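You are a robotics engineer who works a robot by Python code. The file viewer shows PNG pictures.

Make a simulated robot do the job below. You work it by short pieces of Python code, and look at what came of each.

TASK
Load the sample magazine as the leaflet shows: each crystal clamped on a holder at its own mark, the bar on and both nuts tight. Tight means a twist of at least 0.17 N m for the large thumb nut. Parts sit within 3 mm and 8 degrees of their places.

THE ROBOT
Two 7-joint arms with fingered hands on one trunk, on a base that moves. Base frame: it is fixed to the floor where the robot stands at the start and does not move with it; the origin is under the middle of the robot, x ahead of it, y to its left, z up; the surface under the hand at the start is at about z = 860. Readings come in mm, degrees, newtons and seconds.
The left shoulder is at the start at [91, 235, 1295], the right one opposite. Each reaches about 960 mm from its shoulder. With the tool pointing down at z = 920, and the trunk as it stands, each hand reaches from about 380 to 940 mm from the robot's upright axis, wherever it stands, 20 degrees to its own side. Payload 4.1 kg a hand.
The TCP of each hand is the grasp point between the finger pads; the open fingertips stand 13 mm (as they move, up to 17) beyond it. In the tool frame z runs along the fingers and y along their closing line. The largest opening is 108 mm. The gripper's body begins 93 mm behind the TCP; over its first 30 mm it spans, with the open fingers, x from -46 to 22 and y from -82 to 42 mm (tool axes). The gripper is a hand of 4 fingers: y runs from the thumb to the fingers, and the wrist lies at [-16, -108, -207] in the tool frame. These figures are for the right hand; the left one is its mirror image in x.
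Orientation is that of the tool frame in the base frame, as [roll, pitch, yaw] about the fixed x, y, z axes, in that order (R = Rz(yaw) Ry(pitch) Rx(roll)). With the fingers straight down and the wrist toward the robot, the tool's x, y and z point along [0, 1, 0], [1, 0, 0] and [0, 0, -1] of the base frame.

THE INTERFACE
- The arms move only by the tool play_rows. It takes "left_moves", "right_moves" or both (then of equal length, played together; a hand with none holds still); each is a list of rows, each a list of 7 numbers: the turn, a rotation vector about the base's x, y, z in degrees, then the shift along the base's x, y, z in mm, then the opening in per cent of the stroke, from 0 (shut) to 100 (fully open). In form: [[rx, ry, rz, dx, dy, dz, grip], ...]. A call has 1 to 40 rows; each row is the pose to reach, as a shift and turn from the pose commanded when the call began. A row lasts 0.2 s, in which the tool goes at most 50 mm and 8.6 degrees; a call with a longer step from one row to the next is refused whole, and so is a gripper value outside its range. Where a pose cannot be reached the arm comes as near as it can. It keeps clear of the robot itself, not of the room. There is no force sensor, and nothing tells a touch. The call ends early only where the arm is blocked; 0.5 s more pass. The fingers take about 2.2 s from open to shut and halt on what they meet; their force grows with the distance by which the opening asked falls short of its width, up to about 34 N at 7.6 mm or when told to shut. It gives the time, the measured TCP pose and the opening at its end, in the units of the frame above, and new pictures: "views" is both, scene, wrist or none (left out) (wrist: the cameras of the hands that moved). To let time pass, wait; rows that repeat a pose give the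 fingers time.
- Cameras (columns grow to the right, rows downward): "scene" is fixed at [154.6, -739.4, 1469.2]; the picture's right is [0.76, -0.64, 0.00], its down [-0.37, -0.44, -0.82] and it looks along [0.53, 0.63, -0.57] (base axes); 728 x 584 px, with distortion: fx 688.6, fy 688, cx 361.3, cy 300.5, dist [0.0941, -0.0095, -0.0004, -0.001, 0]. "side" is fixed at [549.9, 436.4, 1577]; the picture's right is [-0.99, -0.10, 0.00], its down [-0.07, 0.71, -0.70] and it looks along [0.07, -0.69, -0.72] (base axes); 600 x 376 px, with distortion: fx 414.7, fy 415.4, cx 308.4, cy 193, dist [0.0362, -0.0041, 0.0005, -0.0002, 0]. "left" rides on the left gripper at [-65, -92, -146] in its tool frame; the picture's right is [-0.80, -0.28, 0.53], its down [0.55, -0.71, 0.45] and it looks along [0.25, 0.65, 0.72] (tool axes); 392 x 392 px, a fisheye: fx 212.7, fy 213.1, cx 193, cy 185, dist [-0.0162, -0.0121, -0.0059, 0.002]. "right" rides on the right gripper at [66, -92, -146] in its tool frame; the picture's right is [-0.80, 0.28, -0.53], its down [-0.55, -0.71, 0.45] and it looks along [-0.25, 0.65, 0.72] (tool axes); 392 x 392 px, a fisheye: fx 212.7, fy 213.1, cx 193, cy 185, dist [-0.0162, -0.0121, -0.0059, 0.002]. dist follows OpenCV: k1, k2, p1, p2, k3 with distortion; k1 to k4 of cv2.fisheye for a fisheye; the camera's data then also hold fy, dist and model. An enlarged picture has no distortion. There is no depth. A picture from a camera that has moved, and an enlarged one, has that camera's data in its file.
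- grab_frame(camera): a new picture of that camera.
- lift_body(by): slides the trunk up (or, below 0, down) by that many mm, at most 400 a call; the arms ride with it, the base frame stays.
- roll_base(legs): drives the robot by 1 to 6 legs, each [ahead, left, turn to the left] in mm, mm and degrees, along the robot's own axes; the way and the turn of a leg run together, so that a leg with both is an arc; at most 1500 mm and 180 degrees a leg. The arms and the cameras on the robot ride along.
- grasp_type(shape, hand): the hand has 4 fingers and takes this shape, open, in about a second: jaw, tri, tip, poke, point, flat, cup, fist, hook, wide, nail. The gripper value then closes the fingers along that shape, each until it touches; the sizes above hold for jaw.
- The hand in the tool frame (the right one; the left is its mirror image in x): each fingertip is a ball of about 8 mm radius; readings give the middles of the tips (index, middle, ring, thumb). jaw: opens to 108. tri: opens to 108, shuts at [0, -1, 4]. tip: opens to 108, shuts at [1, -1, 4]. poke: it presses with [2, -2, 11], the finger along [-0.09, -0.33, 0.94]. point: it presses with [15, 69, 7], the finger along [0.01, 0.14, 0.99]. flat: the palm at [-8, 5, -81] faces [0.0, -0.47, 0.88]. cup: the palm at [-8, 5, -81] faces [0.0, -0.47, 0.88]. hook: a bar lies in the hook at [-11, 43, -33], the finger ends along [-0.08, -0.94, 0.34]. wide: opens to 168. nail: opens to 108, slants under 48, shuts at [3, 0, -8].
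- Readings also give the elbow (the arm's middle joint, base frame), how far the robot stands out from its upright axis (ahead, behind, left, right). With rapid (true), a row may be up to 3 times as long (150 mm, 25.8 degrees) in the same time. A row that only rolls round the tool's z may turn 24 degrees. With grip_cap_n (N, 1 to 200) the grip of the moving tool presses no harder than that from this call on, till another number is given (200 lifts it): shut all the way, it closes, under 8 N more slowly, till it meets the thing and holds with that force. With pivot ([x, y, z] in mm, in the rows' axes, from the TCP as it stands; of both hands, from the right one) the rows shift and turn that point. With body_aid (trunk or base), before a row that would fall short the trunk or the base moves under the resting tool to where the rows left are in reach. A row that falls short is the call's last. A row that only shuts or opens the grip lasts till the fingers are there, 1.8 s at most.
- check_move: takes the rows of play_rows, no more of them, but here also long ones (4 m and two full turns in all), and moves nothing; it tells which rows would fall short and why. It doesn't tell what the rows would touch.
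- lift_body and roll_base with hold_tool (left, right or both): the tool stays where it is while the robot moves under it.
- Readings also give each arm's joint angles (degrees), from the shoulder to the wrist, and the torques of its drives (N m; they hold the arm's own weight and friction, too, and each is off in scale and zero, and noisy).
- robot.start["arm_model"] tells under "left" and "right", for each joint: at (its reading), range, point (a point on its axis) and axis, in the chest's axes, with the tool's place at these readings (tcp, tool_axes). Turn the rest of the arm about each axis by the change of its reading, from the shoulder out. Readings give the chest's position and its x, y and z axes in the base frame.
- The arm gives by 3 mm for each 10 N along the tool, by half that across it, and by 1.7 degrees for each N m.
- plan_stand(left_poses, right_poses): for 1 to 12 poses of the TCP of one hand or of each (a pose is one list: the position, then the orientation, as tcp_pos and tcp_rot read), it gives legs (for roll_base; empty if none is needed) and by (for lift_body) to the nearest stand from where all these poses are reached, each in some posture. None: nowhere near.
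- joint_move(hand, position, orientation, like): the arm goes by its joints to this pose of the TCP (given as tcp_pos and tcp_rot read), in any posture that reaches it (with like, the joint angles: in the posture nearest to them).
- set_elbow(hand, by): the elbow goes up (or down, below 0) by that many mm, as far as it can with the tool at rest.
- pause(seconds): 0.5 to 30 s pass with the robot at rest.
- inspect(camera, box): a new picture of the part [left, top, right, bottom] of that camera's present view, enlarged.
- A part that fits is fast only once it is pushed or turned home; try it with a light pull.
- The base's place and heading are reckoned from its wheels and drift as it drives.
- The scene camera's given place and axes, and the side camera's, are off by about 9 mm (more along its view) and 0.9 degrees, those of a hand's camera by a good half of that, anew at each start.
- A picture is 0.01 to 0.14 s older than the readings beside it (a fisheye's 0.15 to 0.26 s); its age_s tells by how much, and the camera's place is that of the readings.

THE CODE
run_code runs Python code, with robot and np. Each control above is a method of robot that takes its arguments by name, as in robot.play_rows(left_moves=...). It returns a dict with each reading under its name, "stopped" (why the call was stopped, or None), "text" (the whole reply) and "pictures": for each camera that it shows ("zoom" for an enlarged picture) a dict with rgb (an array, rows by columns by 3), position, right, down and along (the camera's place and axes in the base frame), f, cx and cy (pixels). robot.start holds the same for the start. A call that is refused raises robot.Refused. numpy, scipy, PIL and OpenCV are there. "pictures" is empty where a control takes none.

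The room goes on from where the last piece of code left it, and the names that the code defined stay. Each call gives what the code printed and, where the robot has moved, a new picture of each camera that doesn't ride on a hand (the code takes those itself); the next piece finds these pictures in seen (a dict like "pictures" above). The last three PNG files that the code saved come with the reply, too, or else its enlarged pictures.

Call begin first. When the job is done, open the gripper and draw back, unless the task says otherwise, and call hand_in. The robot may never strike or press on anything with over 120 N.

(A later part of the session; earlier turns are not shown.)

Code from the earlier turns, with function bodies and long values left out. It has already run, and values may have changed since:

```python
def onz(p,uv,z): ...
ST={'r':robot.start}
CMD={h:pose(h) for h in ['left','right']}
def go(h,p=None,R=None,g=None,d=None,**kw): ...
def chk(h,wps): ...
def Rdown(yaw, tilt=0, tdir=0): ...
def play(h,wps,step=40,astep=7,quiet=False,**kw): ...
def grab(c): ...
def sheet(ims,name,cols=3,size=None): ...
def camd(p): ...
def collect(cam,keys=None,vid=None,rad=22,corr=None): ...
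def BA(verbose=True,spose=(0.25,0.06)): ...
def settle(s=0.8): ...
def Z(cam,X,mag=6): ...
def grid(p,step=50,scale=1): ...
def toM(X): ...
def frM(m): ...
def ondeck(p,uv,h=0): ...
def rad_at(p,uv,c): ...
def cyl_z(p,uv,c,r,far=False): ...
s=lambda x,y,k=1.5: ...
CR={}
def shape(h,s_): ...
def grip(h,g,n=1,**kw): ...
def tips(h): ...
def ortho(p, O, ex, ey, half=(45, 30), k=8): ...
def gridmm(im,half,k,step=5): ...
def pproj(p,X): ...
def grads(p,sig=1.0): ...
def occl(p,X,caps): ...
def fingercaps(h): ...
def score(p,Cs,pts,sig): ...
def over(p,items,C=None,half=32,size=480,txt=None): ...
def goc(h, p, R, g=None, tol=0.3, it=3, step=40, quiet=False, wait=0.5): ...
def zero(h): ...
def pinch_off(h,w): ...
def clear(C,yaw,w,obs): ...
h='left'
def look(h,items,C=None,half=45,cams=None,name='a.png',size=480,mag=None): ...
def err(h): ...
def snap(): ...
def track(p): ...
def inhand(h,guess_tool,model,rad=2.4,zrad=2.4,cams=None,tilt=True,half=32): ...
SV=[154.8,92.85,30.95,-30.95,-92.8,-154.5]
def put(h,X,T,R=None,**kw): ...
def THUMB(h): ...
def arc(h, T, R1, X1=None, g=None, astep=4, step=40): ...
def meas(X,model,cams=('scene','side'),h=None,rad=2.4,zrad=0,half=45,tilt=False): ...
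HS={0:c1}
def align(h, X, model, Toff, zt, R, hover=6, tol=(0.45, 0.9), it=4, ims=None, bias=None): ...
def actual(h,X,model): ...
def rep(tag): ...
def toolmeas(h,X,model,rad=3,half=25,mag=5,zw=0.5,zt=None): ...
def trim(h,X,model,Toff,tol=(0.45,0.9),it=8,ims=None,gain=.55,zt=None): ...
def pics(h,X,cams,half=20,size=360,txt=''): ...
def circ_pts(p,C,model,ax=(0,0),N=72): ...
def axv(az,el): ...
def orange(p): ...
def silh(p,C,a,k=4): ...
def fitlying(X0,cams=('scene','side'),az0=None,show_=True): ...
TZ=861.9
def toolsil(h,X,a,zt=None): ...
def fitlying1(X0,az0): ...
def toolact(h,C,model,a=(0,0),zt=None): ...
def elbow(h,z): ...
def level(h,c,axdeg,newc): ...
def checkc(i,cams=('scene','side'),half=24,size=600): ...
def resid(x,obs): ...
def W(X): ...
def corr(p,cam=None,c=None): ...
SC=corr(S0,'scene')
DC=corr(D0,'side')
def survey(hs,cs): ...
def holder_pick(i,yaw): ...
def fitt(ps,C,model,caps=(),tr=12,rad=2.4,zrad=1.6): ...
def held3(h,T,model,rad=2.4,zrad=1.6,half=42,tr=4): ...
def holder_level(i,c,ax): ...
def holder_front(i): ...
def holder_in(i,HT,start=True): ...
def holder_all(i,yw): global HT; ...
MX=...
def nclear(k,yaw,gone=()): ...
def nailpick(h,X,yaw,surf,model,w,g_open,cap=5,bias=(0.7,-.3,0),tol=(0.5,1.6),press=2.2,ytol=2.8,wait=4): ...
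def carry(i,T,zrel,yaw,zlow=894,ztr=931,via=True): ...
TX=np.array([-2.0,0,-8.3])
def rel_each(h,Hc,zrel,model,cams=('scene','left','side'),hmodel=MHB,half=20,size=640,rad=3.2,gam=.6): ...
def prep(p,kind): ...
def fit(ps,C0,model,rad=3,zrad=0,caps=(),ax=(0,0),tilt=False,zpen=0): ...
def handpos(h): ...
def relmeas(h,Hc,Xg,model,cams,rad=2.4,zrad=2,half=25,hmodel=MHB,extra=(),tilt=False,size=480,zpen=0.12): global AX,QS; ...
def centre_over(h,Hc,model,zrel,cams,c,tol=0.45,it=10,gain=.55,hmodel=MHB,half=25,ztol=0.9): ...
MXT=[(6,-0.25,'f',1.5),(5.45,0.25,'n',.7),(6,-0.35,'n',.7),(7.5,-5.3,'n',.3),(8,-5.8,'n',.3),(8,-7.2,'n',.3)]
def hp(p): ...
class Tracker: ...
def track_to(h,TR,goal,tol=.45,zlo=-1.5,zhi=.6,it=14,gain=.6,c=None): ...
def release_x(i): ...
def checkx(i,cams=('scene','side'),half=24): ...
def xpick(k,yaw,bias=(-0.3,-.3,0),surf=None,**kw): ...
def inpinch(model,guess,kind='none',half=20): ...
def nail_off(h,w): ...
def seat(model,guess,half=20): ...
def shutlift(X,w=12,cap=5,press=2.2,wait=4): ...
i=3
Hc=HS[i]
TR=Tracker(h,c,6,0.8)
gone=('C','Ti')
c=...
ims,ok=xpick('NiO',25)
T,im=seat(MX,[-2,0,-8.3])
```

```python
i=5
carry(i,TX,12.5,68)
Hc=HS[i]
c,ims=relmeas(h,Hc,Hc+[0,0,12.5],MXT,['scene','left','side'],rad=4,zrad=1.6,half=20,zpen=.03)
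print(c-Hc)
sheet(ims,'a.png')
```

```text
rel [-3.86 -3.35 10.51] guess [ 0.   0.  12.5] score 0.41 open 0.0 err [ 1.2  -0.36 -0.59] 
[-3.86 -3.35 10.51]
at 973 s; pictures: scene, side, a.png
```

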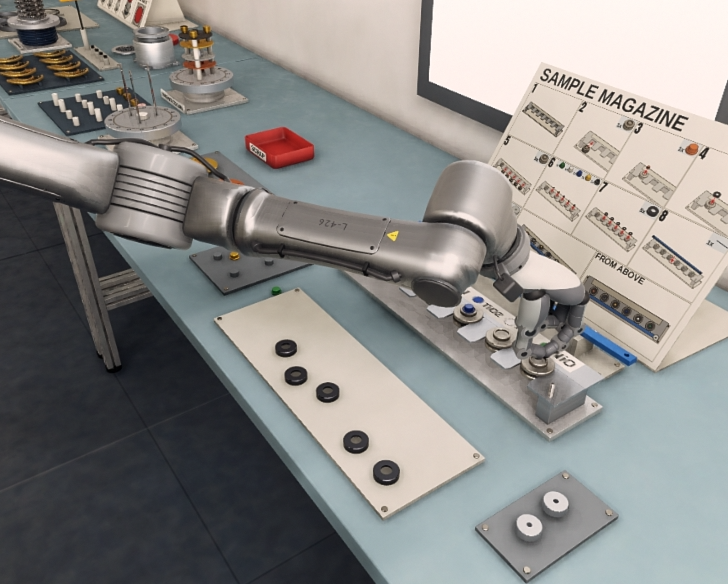

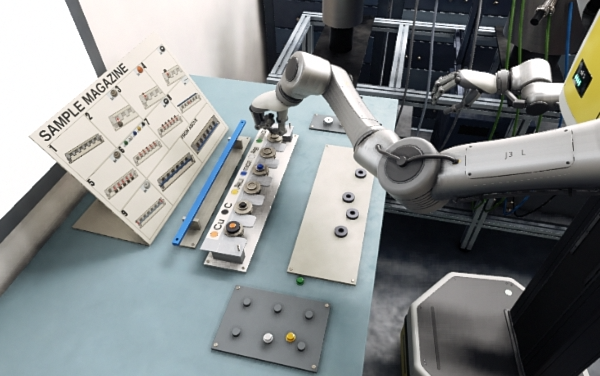

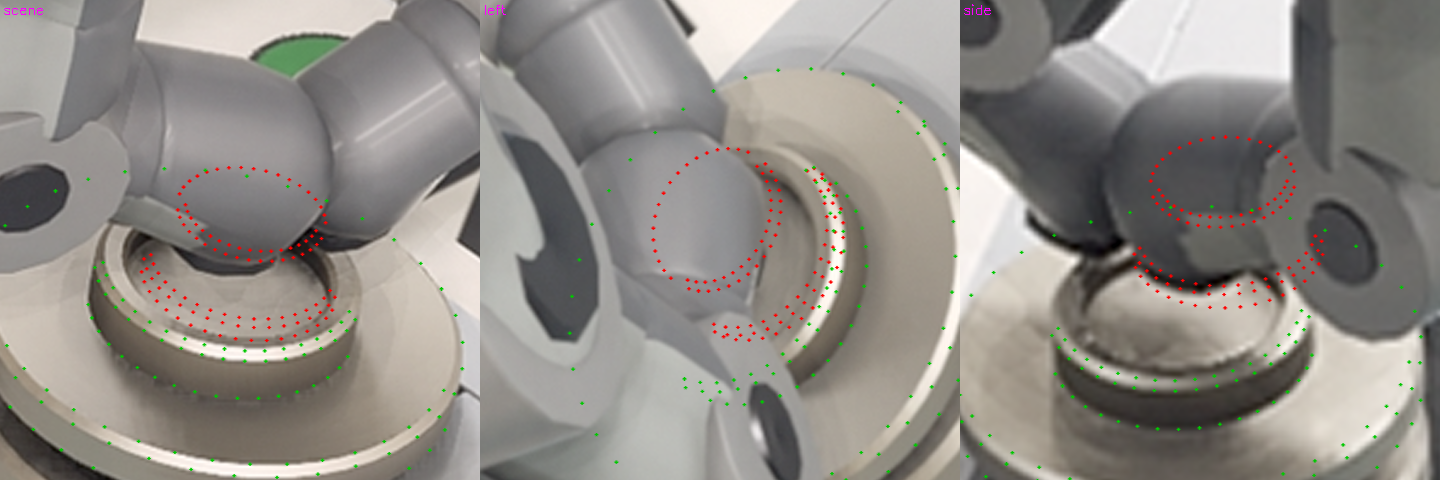

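```python
go(h,d=[0,0,45],step=10,quiet=True); go(h,[600,-200,1010],Rdown(75),g=23,quiet=True); settle(.5)
Xg=onz(SC,(276,291),TZ+5); print(Xg, onz(DC,(299.5,280),TZ+5))
ims=pics(h,Xg,['scene','side'],half=40,size=600)
sheet(ims,'a.png',cols=2)
```

```text
[[622.07  -5.69 866.9 ]] [[625.53  -4.11 866.9 ]]
Traceback (most recent call last):
  File "code111", line 3, in <module>
    ims=pics(h,Xg,['scene','side'],half=40,size=600)
  File "code48", line 6, in pics
    out.append(over(q,[],C=X,half=half,size=size,txt=cn+' '+txt))
               ~~~~^^^^^^^^^^^^^^^^^^^^^^^^^^^^^^^^^^^^^^^^^^^^^
  File "code26", line 77, in over
    M=np.array([[k,0,size/2-k*u[0]],[0,k,size/2-k*u[1]]])
                                                  ~^^^
IndexError: index 1 is out of bounds for axis 0 with size 1
at 977 s; pictures: scene, side, 2160_zoom.png
```

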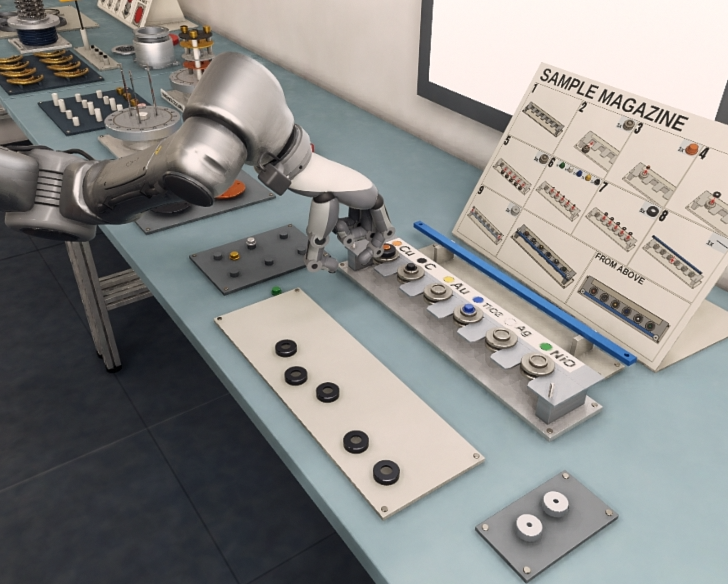

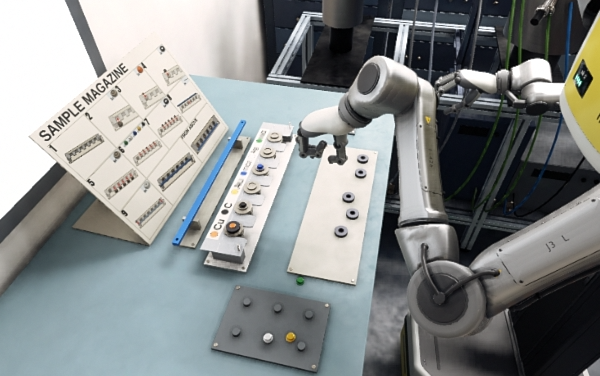

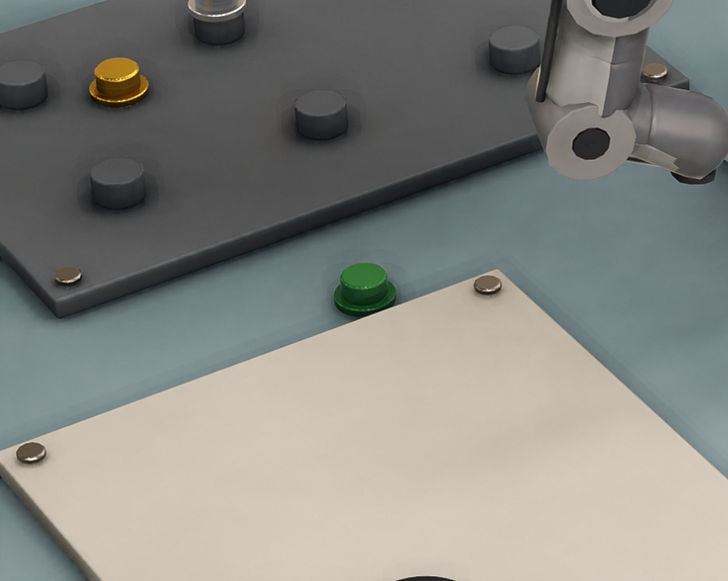

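```python
ps=Z('scene',[623,-4,868],6)
c,im=meas(np.array([623.5,-3.5,TZ+7.7]),MX,half=40,rad=4,zrad=.8)
pd=Z('side',c,6)
sheet(im,'a.png',cols=2,size=700)
import PIL.Image as I
I.fromarray(pd['rgb']).save('b.png'); I.fromarray(ps['rgb']).save('c.png')
print(c)
```

```text
seen at [624.16  -3.15 869.55] mag [-171.13  218.86  -35.65] score 1.22 
[624.16  -3.15 869.55]
at 977 s; pictures: a.png, b.png, c.png
```

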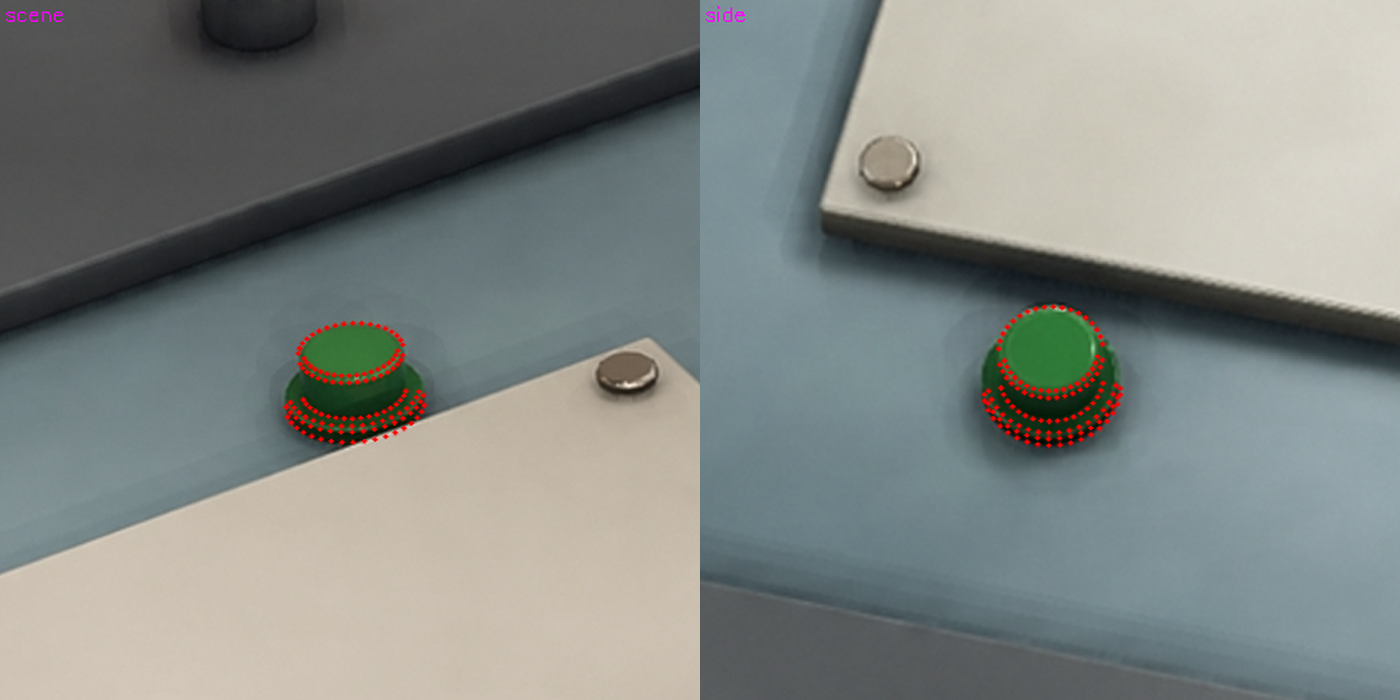

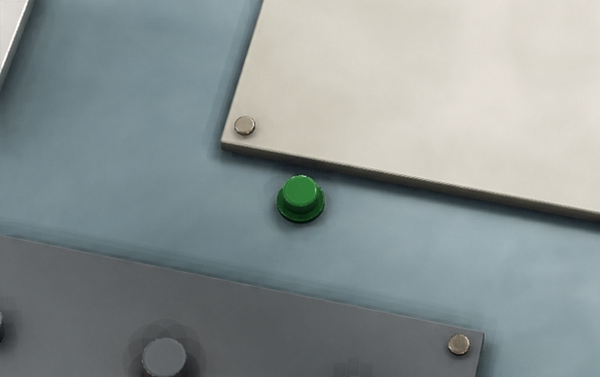

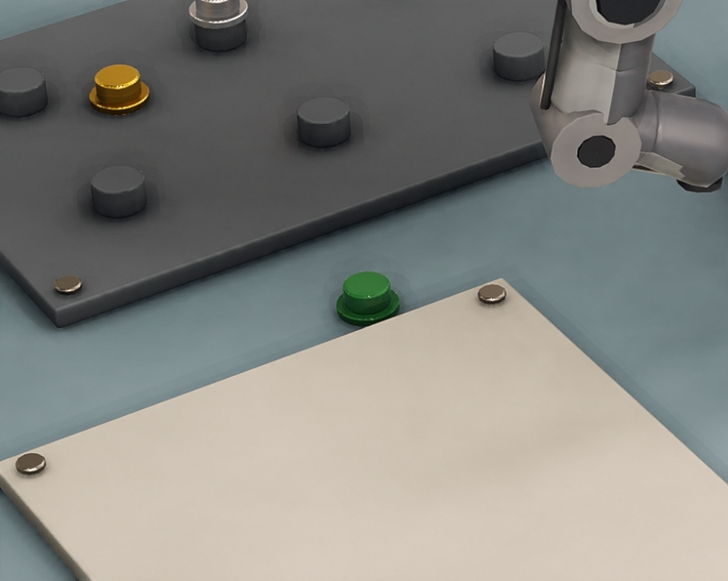

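```python
print(onz(pd,[(222,143),(599,212)],867.7), onz(pd,[(10,238),(484,333)],867.7))
print(onz(ps,[(503,279),(0,456)],867.7))
print(ST['r'][h+'_fingertips'])
CR['NiO']=c
```

```text
[[652.64 -19.69 867.7 ]
 [526.22  -6.25 867.7 ]] [[715.97  23.28 867.7 ]
 [560.51  41.26 867.7 ]]
[[652.94 -21.94 867.7 ]
 [517.8   -3.65 867.7 ]]
[[-1.6, 21.2, -6.2], [8.9, -4.0, -50.0], [26.9, -7.7, -59.4], [0.2, -21.9, -7.9]]
at 977 s; pictures: none, as the robot has not moved
```

```python
ims,ok=xpick('NiO',83,surf=TZ)
print(ok)
T,im=seat(MX,[-2,0,-8.3]); sheet(ims+[im],'a.png',cols=3)
```

```text
elbow [339.8, 310.7, 1194.2] [48.5, 61.9, -68.5, 123.3, 30.5, -67.6, 74.7] None
NiO score in place 1.32
  trim 0 off in tool [ 3.05 -0.68] score 0.91 read err [ 0.34 -1.04 -0.3 ]
  trim 1 off in tool [2.13 0.65] score 0.89 read err [-0.3  -2.45  0.3 ]
  trim 2 off in tool [-2.87 -2.66] score 0.92 read err [ 0.6  -0.77 -0.8 ]
  trim 0 off in tool [-1.09 -3.2 ] score 1.02 read err [ 2.4  -1.17  0.4 ]
  trim 1 off in tool [-2.32  0.93] score 0.91 read err [0.62 0.21 0.7 ]
  trim 2 off in tool [ 1.7 -0.7] score 1.00 read err [ 0.67 -1.36 -0.3 ]
  trim 3 off in tool [-0.33  1.  ] score 0.93 read err [-0.26 -0.53 -0.7 ]
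 down: off [-0.9   0.14] read err [ 0.64 -0.53  2.2 ]
  trim 0 off in tool [-1.05  0.34] score 0.91 read err [ 0.43 -0.16 -0.4 ]
  trim 1 off in tool [1.35 1.49] score 0.94 read err [ 0.12 -0.87 -1.1 ]
  trim 2 off in tool [ 0.58 -0.19] score 0.96 read err [-0.38 -1.6   1.1 ]
  trim 3 off in tool [ 0.22 -0.82] score 0.97 read err [ 0.58 -1.03 -0.2 ]
 down: off [-1.95  1.37] read err [-1.02  0.47  1.2 ]
  trim 0 off in tool [-1.05  1.44] score 0.89 read err [-0.05  0.9  -0.8 ]
  trim 1 off in tool [ 0.55 -1.64] score 1.00 read err [-0.07 -0.23  0.4 ]
  trim 2 off in tool [1.3  0.54] score 0.94 read err [-0.21 -0.54 -0.1 ]
  trim 3 off in tool [ 1.51 -1.46] score 1.05 read err [-0.29 -1.92 -0.1 ]
  trim 4 off in tool [-1.8  -1.56] score 0.85 read err [-0.49 -1.14  0.5 ]
 down: off [-2.01 -1.8 ] read err [ 1.31 -1.04  1.7 ]
  trim 0 off in tool [-1.44  2.83] score 0.98 read err [-1.08  0.69 -0.8 ]
  trim 1 off in tool [-1.11  0.52] score 0.93 read err [-0.53  1.67 -0.5 ]
  trim 2 off in tool [ 0.08 -0.78] score 0.98 read err [-1.04  0.11  0.  ]
 down: off [-0.75  0.28] read err [-0.14 -0.79  1.8 ]
 opening 9.2 9.2 9.2 [-2.8, 13.1, -8.1] [-2.1, -12.1, -8.6]
True
 sits in tool at [-1.27  1.46 -8.31] score 0.91
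at 1018 s; pictures: scene, side, a.png
```

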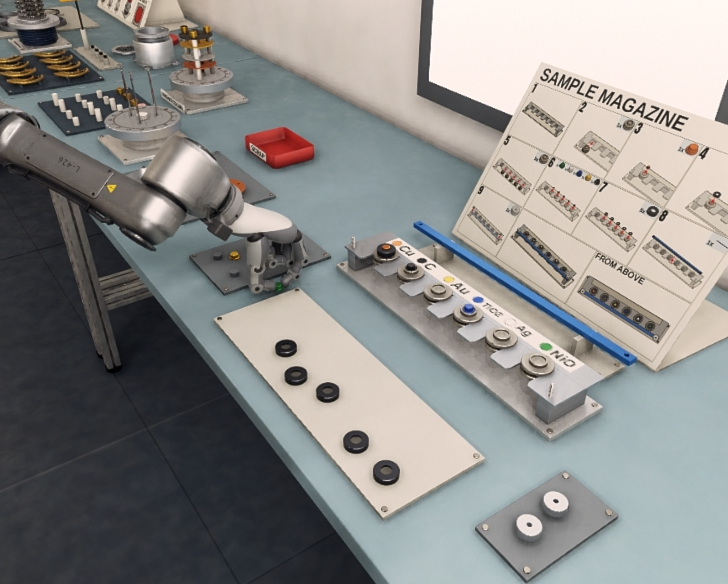

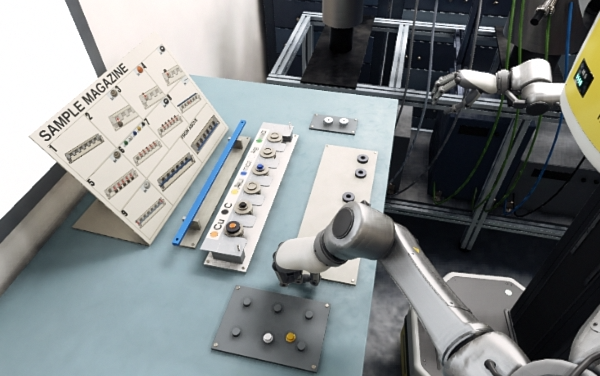

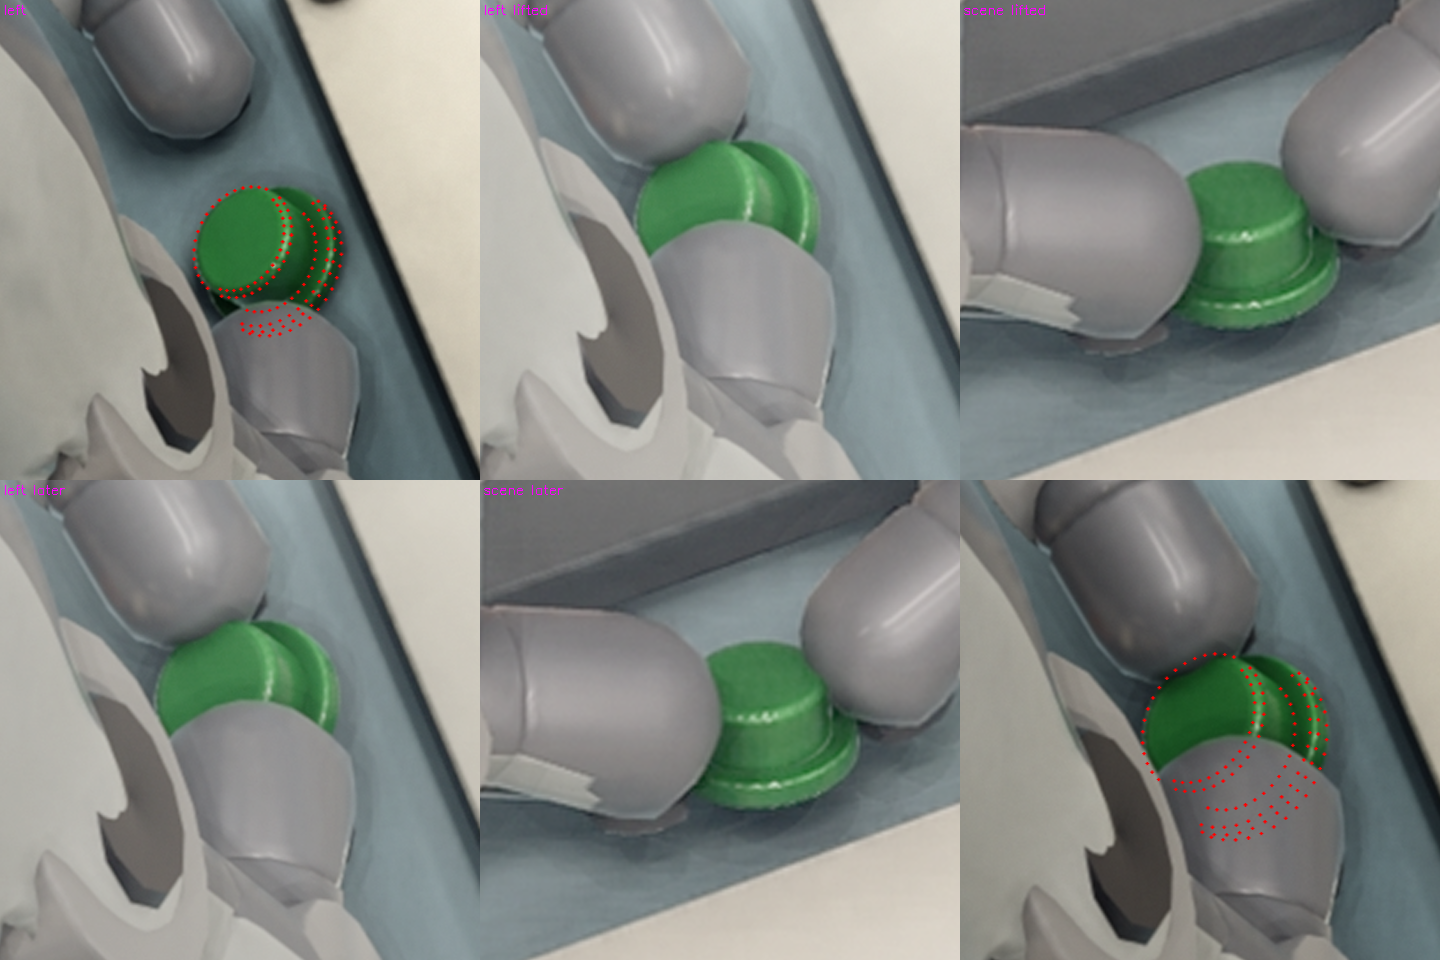

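```python
def stage(P,R=None,step=12,astep=2,model=MX,T0=(-2,1,-8.3),half=16):
    go(h,P,R,step=step,astep=astep,quiet=True); r=settle(.5)
    T,im=seat(model,list(T0),half=half); print('   open',r[h+'_opening'],r[h+'_fingertips'][0],r[h+'_fingertips'][3])
    if r[h+'_opening']<5: raise RuntimeError('lost')
    return im
ims=[]
P=CMD[h][0].copy(); P[2]=876
ims.append(stage(P,step=6))
ims.append(stage(np.r_[frM([-165,150,0])[:2],875],Rdown(78)))
ims.append(stage(np.r_[frM([-160,0,0])[:2],875],Rdown(72)))
ims.append(stage(np.r_[frM([-155,SV[5],0])[:2],875],Rdown(70)))
sheet(ims,'a.png',cols=4,size=360)
```

```text
sits in tool at [-1.53  2.51 -8.31] score 1.04
   open 9.2 [-2.8, 13.1, -8.1] [-2.1, -12.1, -8.6]
 sits in tool at [-1.56  2.69 -8.3 ] score 1.06
   open 8.9 [-2.8, 13.1, -8.1] [-2.1, -12.1, -8.6]
 sits in tool at [-2.43  2.1  -8.3 ] score 1.02
   open 8.9 [-2.6, 13.2, -7.7] [-2.1, -12.1, -8.6]
 sits in tool at [-2.42  2.97 -8.3 ] score 1.01
   open 8.9 [-2.6, 13.2, -7.7] [-2.1, -12.1, -8.6]
at 1029 s; pictures: scene, side, a.png
```

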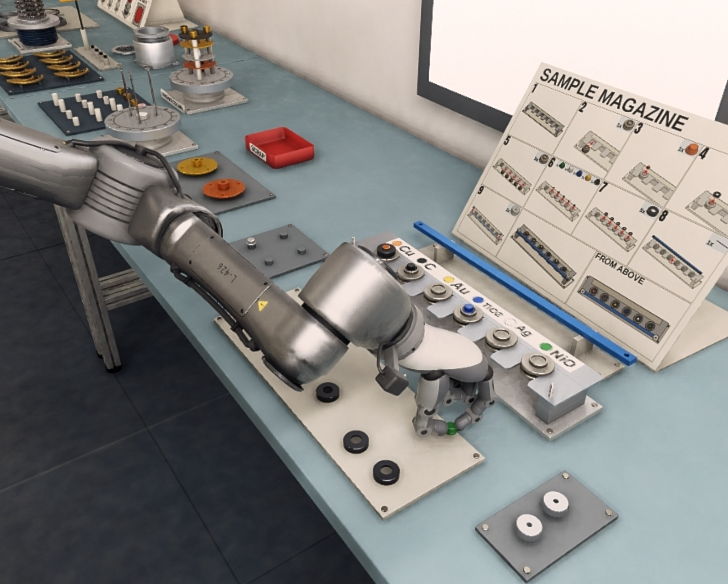

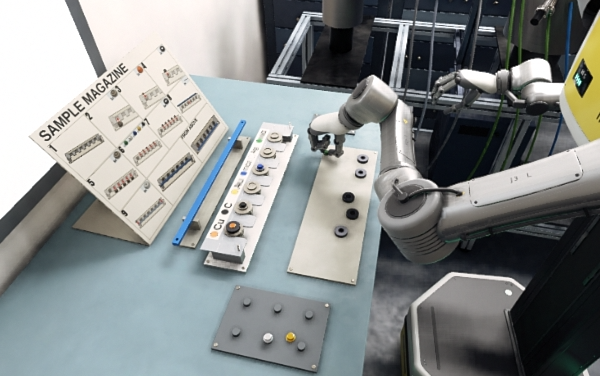

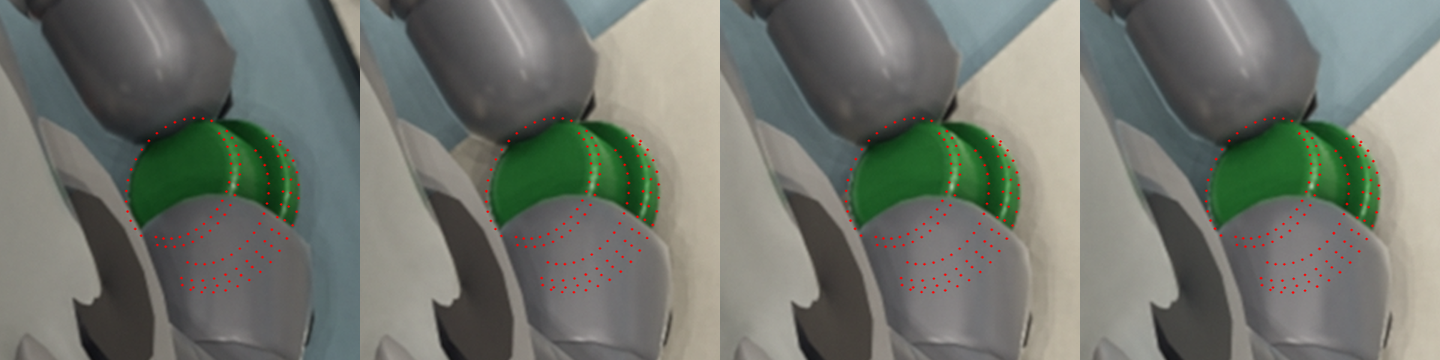

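```python
i=5; Hc=HS[i]; R=Rdown(70); Ph=Hc+[0,0,12.5]-R.apply(TX)
play(h,[(np.r_[frM([-110,SV[i],0])[:2],931],R,0,10),(np.r_[Ph[:2],931],R,0,10),(Ph,R,0,3)],quiet=True); settle(.5)
c,ims=relmeas(h,Hc,Hc+[0,0,12.5],MXT,['scene','left','side'],rad=4,zrad=1.6,half=20,zpen=.03)
print(c-Hc)
sheet(ims,'a.png')
```

```text
rel [ 3.84 -1.05 12.15] guess [ 0.   0.  12.5] score 1.21 open 8.2 err [ 0.97 -0.69  0.31] 
[ 3.84 -1.05 12.15]
at 1034 s; pictures: scene, side, a.png
```

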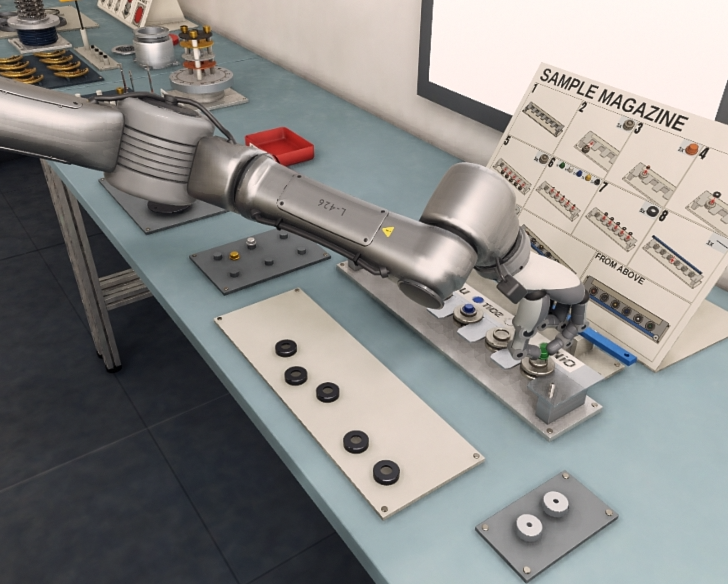

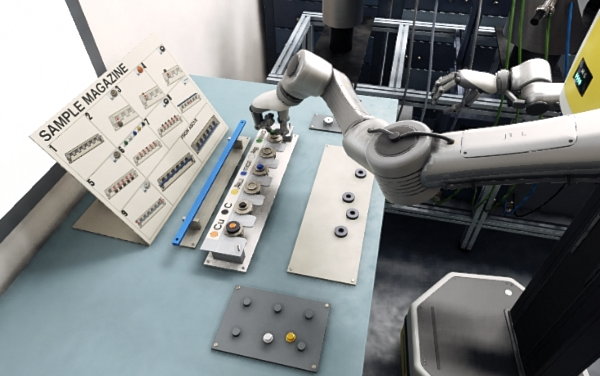

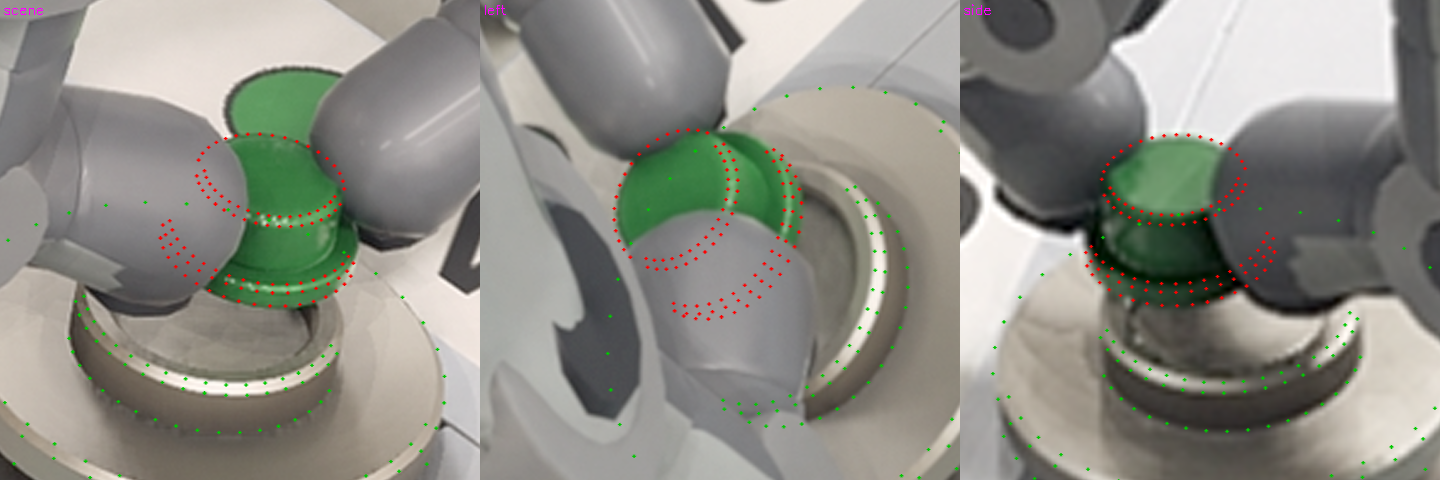

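```python
TR=Tracker(h,c,6,0.8)
c,ok=track_to(h,TR,Hc+[0,0,8.4],c=c)
print(ok,c-Hc)
c2,ims=relmeas(h,Hc,c,MXT,['scene','left','side'],rad=1.6,zrad=1.2,half=20,zpen=.03)
sheet(ims,'b.png')
if ok and np.hypot(*(c2-Hc)[:2])<.6 and (c2-Hc)[2]<9.0:
    sheet(release_x(i),'a.png')
```

```text
off [1.19 0.25 0.55] ([0.94, 0.92], 0.02) err [ 0.57 -0.32 -0.79]
  off [0.75 0.61 0.3 ] ([0.94, 0.91], 0.02) err [ 0.79  0.13 -0.76]
  off [-0.4   0.15  0.01] ([0.9, 0.9], 0.05) err [-0.06 -0.   -0.26]
True [-0.4   0.15  8.41]
  rel [-0.44 -0.06  8.64] guess [-0.4   0.15  8.41] score 1.23 open 8.2 err [-0.06 -0.   -0.26] 
seen at [ 737.69 -391.95  914.92] mag [ -14.27 -154.57    9.72] score 1.49 
crystal rel [-0.68  0.04  5.64] 1.5
at 1044 s; pictures: scene, side, b.png, a.png
```

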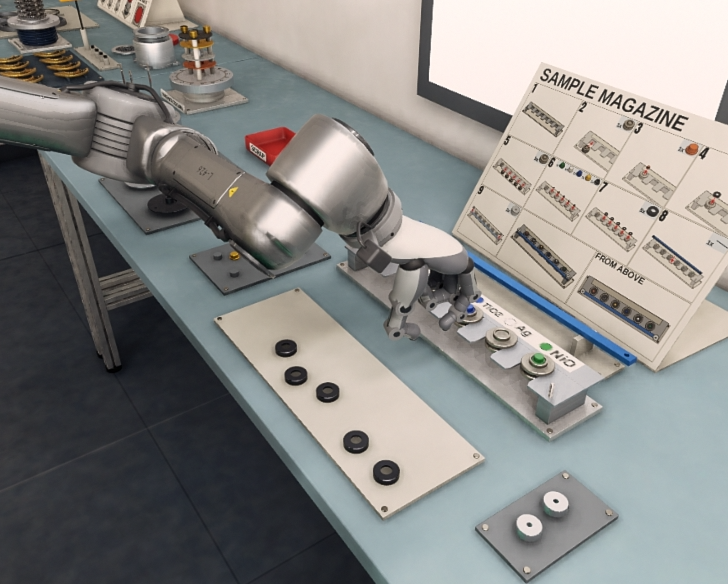

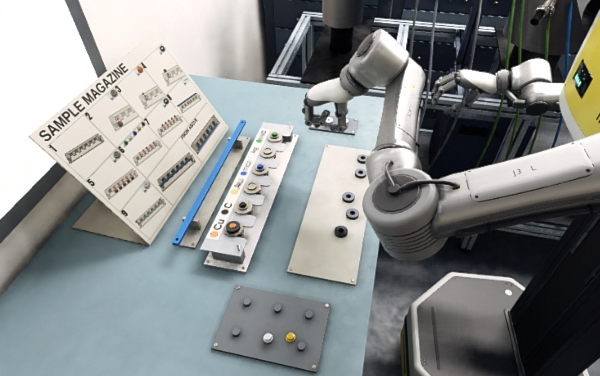

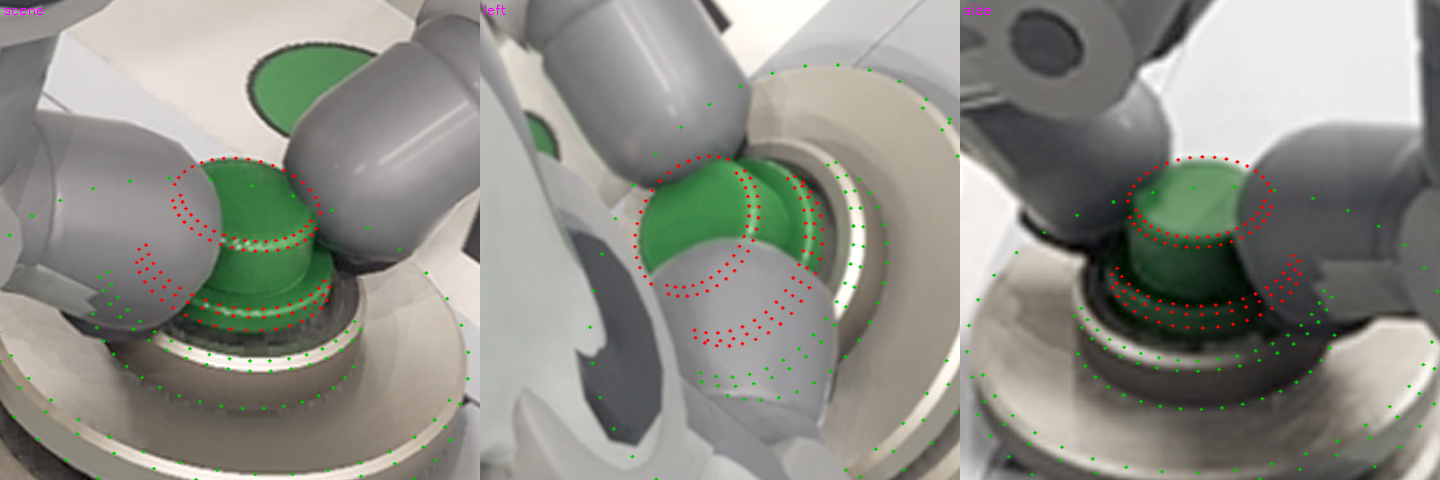

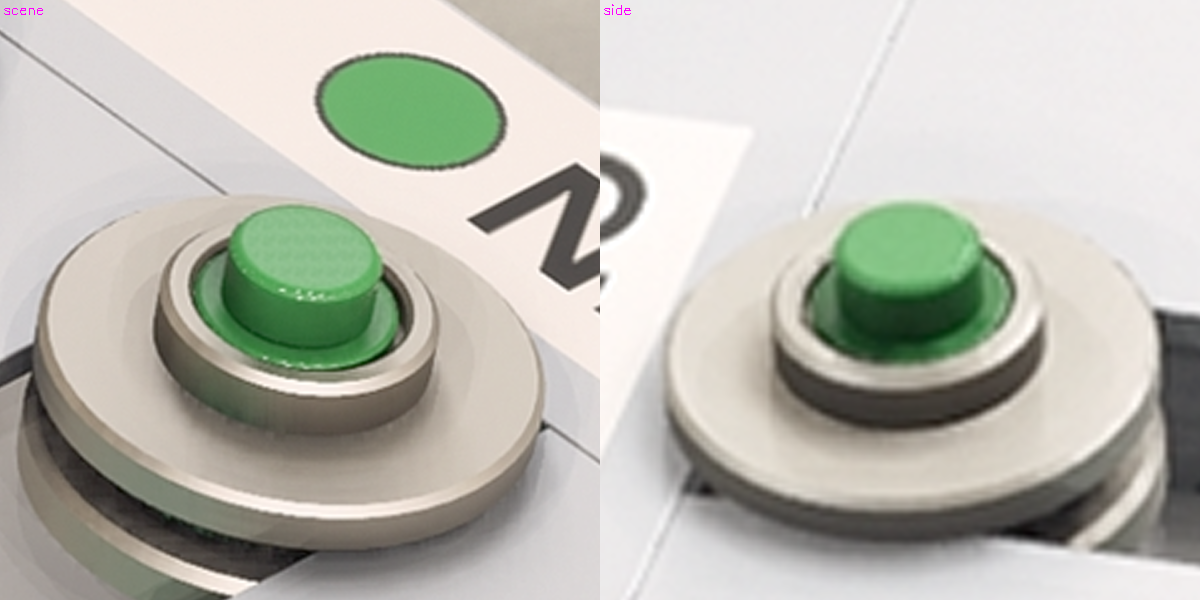

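```python
gone=('C','Ti','NiO')
print('Au',[(y,float(round(nclear('Au',y,gone),1))) for y in range(-20,150,10)])
print('Au noAg',[(y,float(round(nclear('Au',y,gone+('Ag',)),1))) for y in range(-20,150,10)])
print('Ag',[(y,float(round(nclear('Ag',y,gone),1))) for y in range(-20,150,10)])
r=robot.pause(seconds=.5); print(r['text'])
```

```text
Au [(-20, 4.8), (-10, 8.1), (0, 5.7), (10, 2.8), (20, -0.8), (30, -4.7), (40, -9.0), (50, -13.5), (60, -12.0), (70, -7.6), (80, -3.4), (90, -7.7), (100, -14.6), (110, -11.4), (120, -4.5), (130, 2.3), (140, 3.7)]
Au noAg [(-20, 4.8), (-10, 8.1), (0, 5.7), (10, 2.8), (20, -0.8), (30, -4.7), (40, -9.0), (50, -13.5), (60, -12.0), (70, -7.6), (80, -3.4), (90, -5.2), (100, -9.2), (110, -7.8), (120, -2.6), (130, 3.2), (140, 3.7)]
Ag [(-20, 12.8), (-10, 10.9), (0, 11.2), (10, 13.8), (20, 18.0), (30, 23.1), (40, 20.5), (50, 16.8), (60, 12.2), (70, 6.8), (80, 0.9), (90, -4.8), (100, -8.8), (110, -7.3), (120, -2.2), (130, 3.6), (140, 9.4)]
t: 1044.4
left_tcp_pos: [604.0, -333.4, 988.3]
left_tcp_rot: [179.9, -0.2, 75.1]
left_opening: 22.6
left_shape: nail
left_fingertips: [[-1.5, 19.8, -6.5], [9.0, -3.9, -50.7], [27.4, -6.6, -60.0], [-0.4, -20.6, -7.9]]
left_joint angles: [63.3, 18.3, -72.0, 107.1, 28.7, -89.8, 80.2]
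left_joint torques: [21.18, 0.82, 9.87, 3.24, -1.76, 0.41, 0.16]
left_elbow: [459.2, 46.4, 1136.0]
right_tcp_pos: [288.8, -603.5, 889.3]
right_tcp_rot: [145.1, -2.9, 80.3]
right_opening: 31.2
right_shape: jaw
right_fingertips: [[9.0, 23.5, 4.1], [-9.8, 24.0, 4.1], [-27.4, 24.3, -0.2], [-2.5, -23.3, 3.0]]
right_joint angles: [-57.6, 12.0, -1.7, 136.2, -3.2, -8.3, 19.9]
right_joint torques: [-8.38, 5.28, 2.91, 8.96, -1.11, 1.43, 0.03]
right_elbow: [-233.6, -480.9, 1068.3]
trunk travel left (down, up): [-796.0, 144.0]
robot x, y, heading: [24.4, -217.8, -0.3]
stands out: [641.0, 321.0, 328.0, 434.0]
chest position: [23.0, -216.4, 1288.9]
chest axes: [[1.0, -0.0064, -0.0017], [0.0064, 1.0, 0.0009], [0.0017, -0.001, 1.0]]
at 1044 s; pictures: scene, side
```

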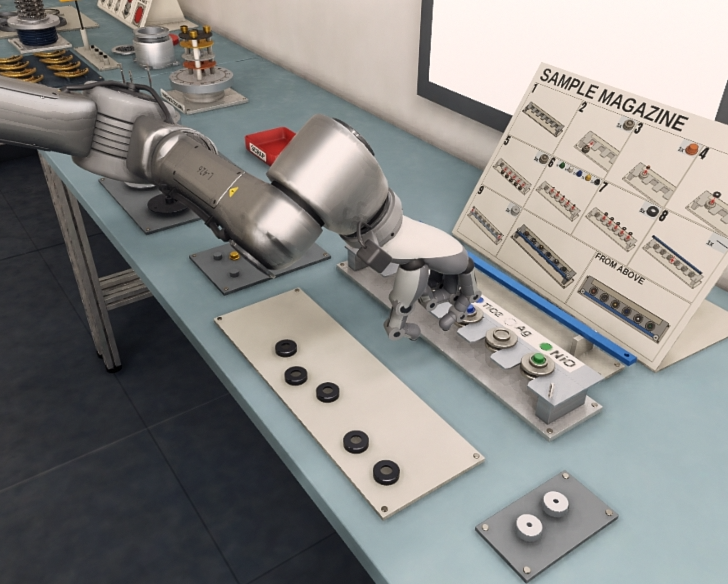

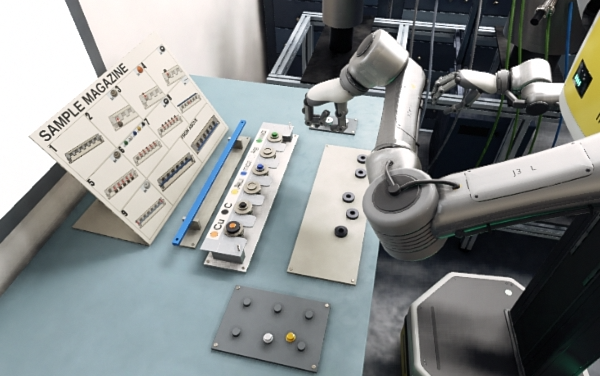

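```python
CR['Au']=np.array([626.55,114.9,875.6])
go(h,[620,-100,985],Rdown(60),quiet=True)
print(chk(h,[(np.r_[CR['Au'][:2],960],Rdown(2),23),(np.r_[CR['Au'][:2],866],Rdown(2),23)]))
ims,ok=xpick('Au',2)
print(ok)
T,im=seat(MX,[-2,0,-8.3]); sheet(ims+[im],'a.png',cols=3)
```

```text
every row is in reach
left fingertips at the last pose, as now bent (base frame): [[626.0, 94.0, 873.0], [636.0, 119.0, 917.0], [654.0, 122.0, 926.0], [626.0, 135.0, 874.0]]
elbow [315.0, 332.3, 1199.5] [43.8, 65.1, -42.3, 94.4, 107.4, -71.3, -59.8] None
Au score in place 1.56
  trim 0 off in tool [-0.64 -1.47] score 1.46 read err [ 0.45 -0.26  0.  ]
  trim 0 off in tool [-1.24 -2.84] score 1.49 read err [ 1.05 -1.96 -0.4 ]
  trim 1 off in tool [-0.02 -0.41] score 1.42 read err [ 0.79 -0.5  -0.7 ]
 down: off [-0.74  2.48] read err [ 1.09 -0.8   1.7 ]
 opening 10.0 5.3 5.8 [-3.3, 11.6, -7.9] [-1.3, -9.3, -8.9]
True
 sits in tool at [-5.94 -1.1  -8.29] score 1.43
at 1065 s; pictures: scene, side, a.png
```

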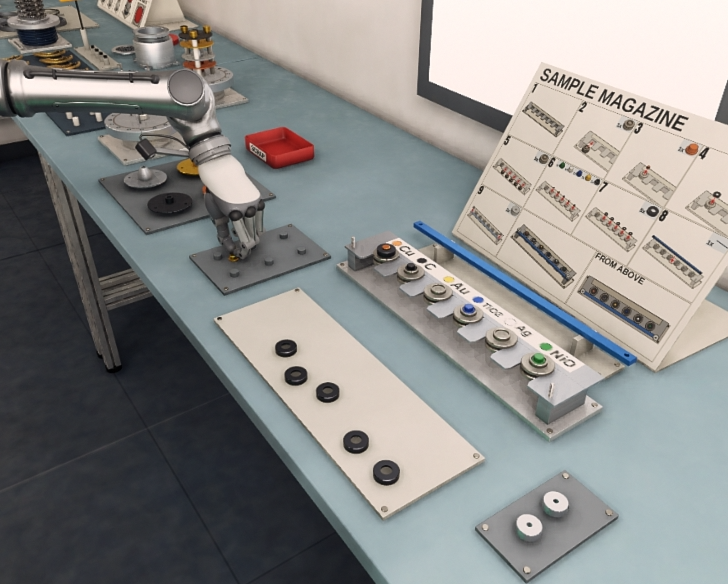

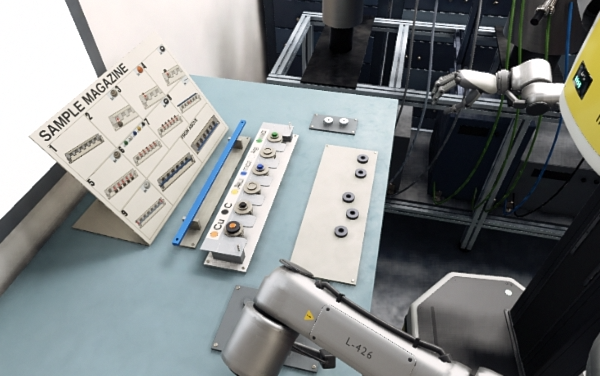

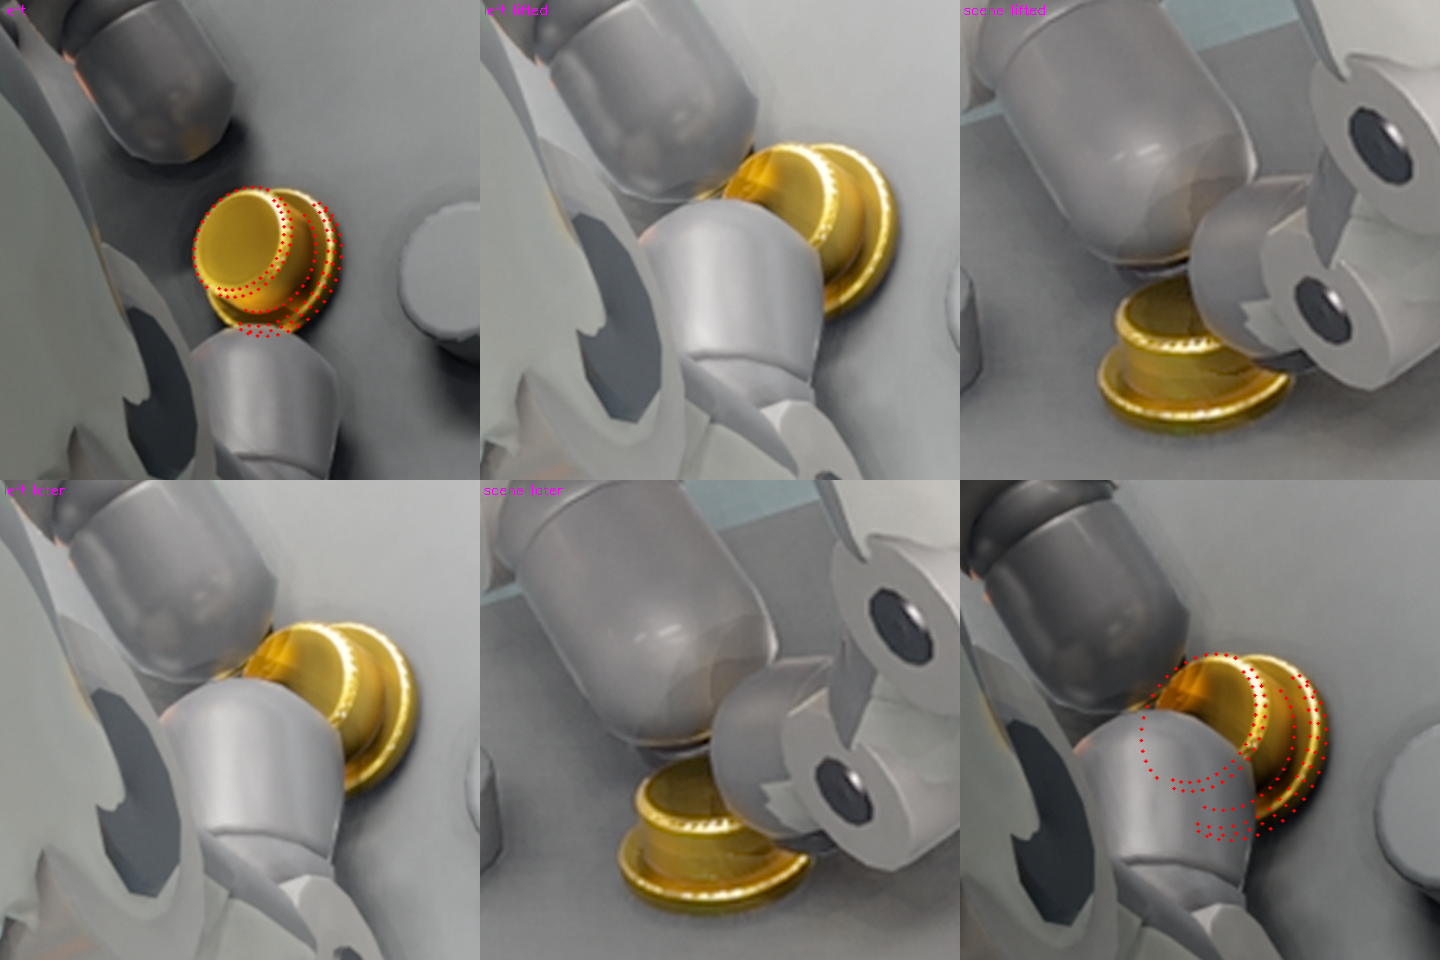

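```python
grip(h,23); settle(.5); go(h,d=[0,0,25],step=6,quiet=True); settle(.5)
c,im=meas(CR['Au'],MX,cams=('scene',),half=25,rad=3); 
T,c2,sc,im2=toolmeas(h,CR['Au'],MX); print(T,c2,sc)
sheet(im+[im2],'a.png',cols=2)
```

```text
seen at [622.9  111.85 875.6 ] mag [-185.41  332.98  -29.6 ] score 1.54 
[-5.94  3.48 21.11] [622.74 111.83 875.1 ] 1.4009225389247995
at 1069 s; pictures: scene, side, a.png
```

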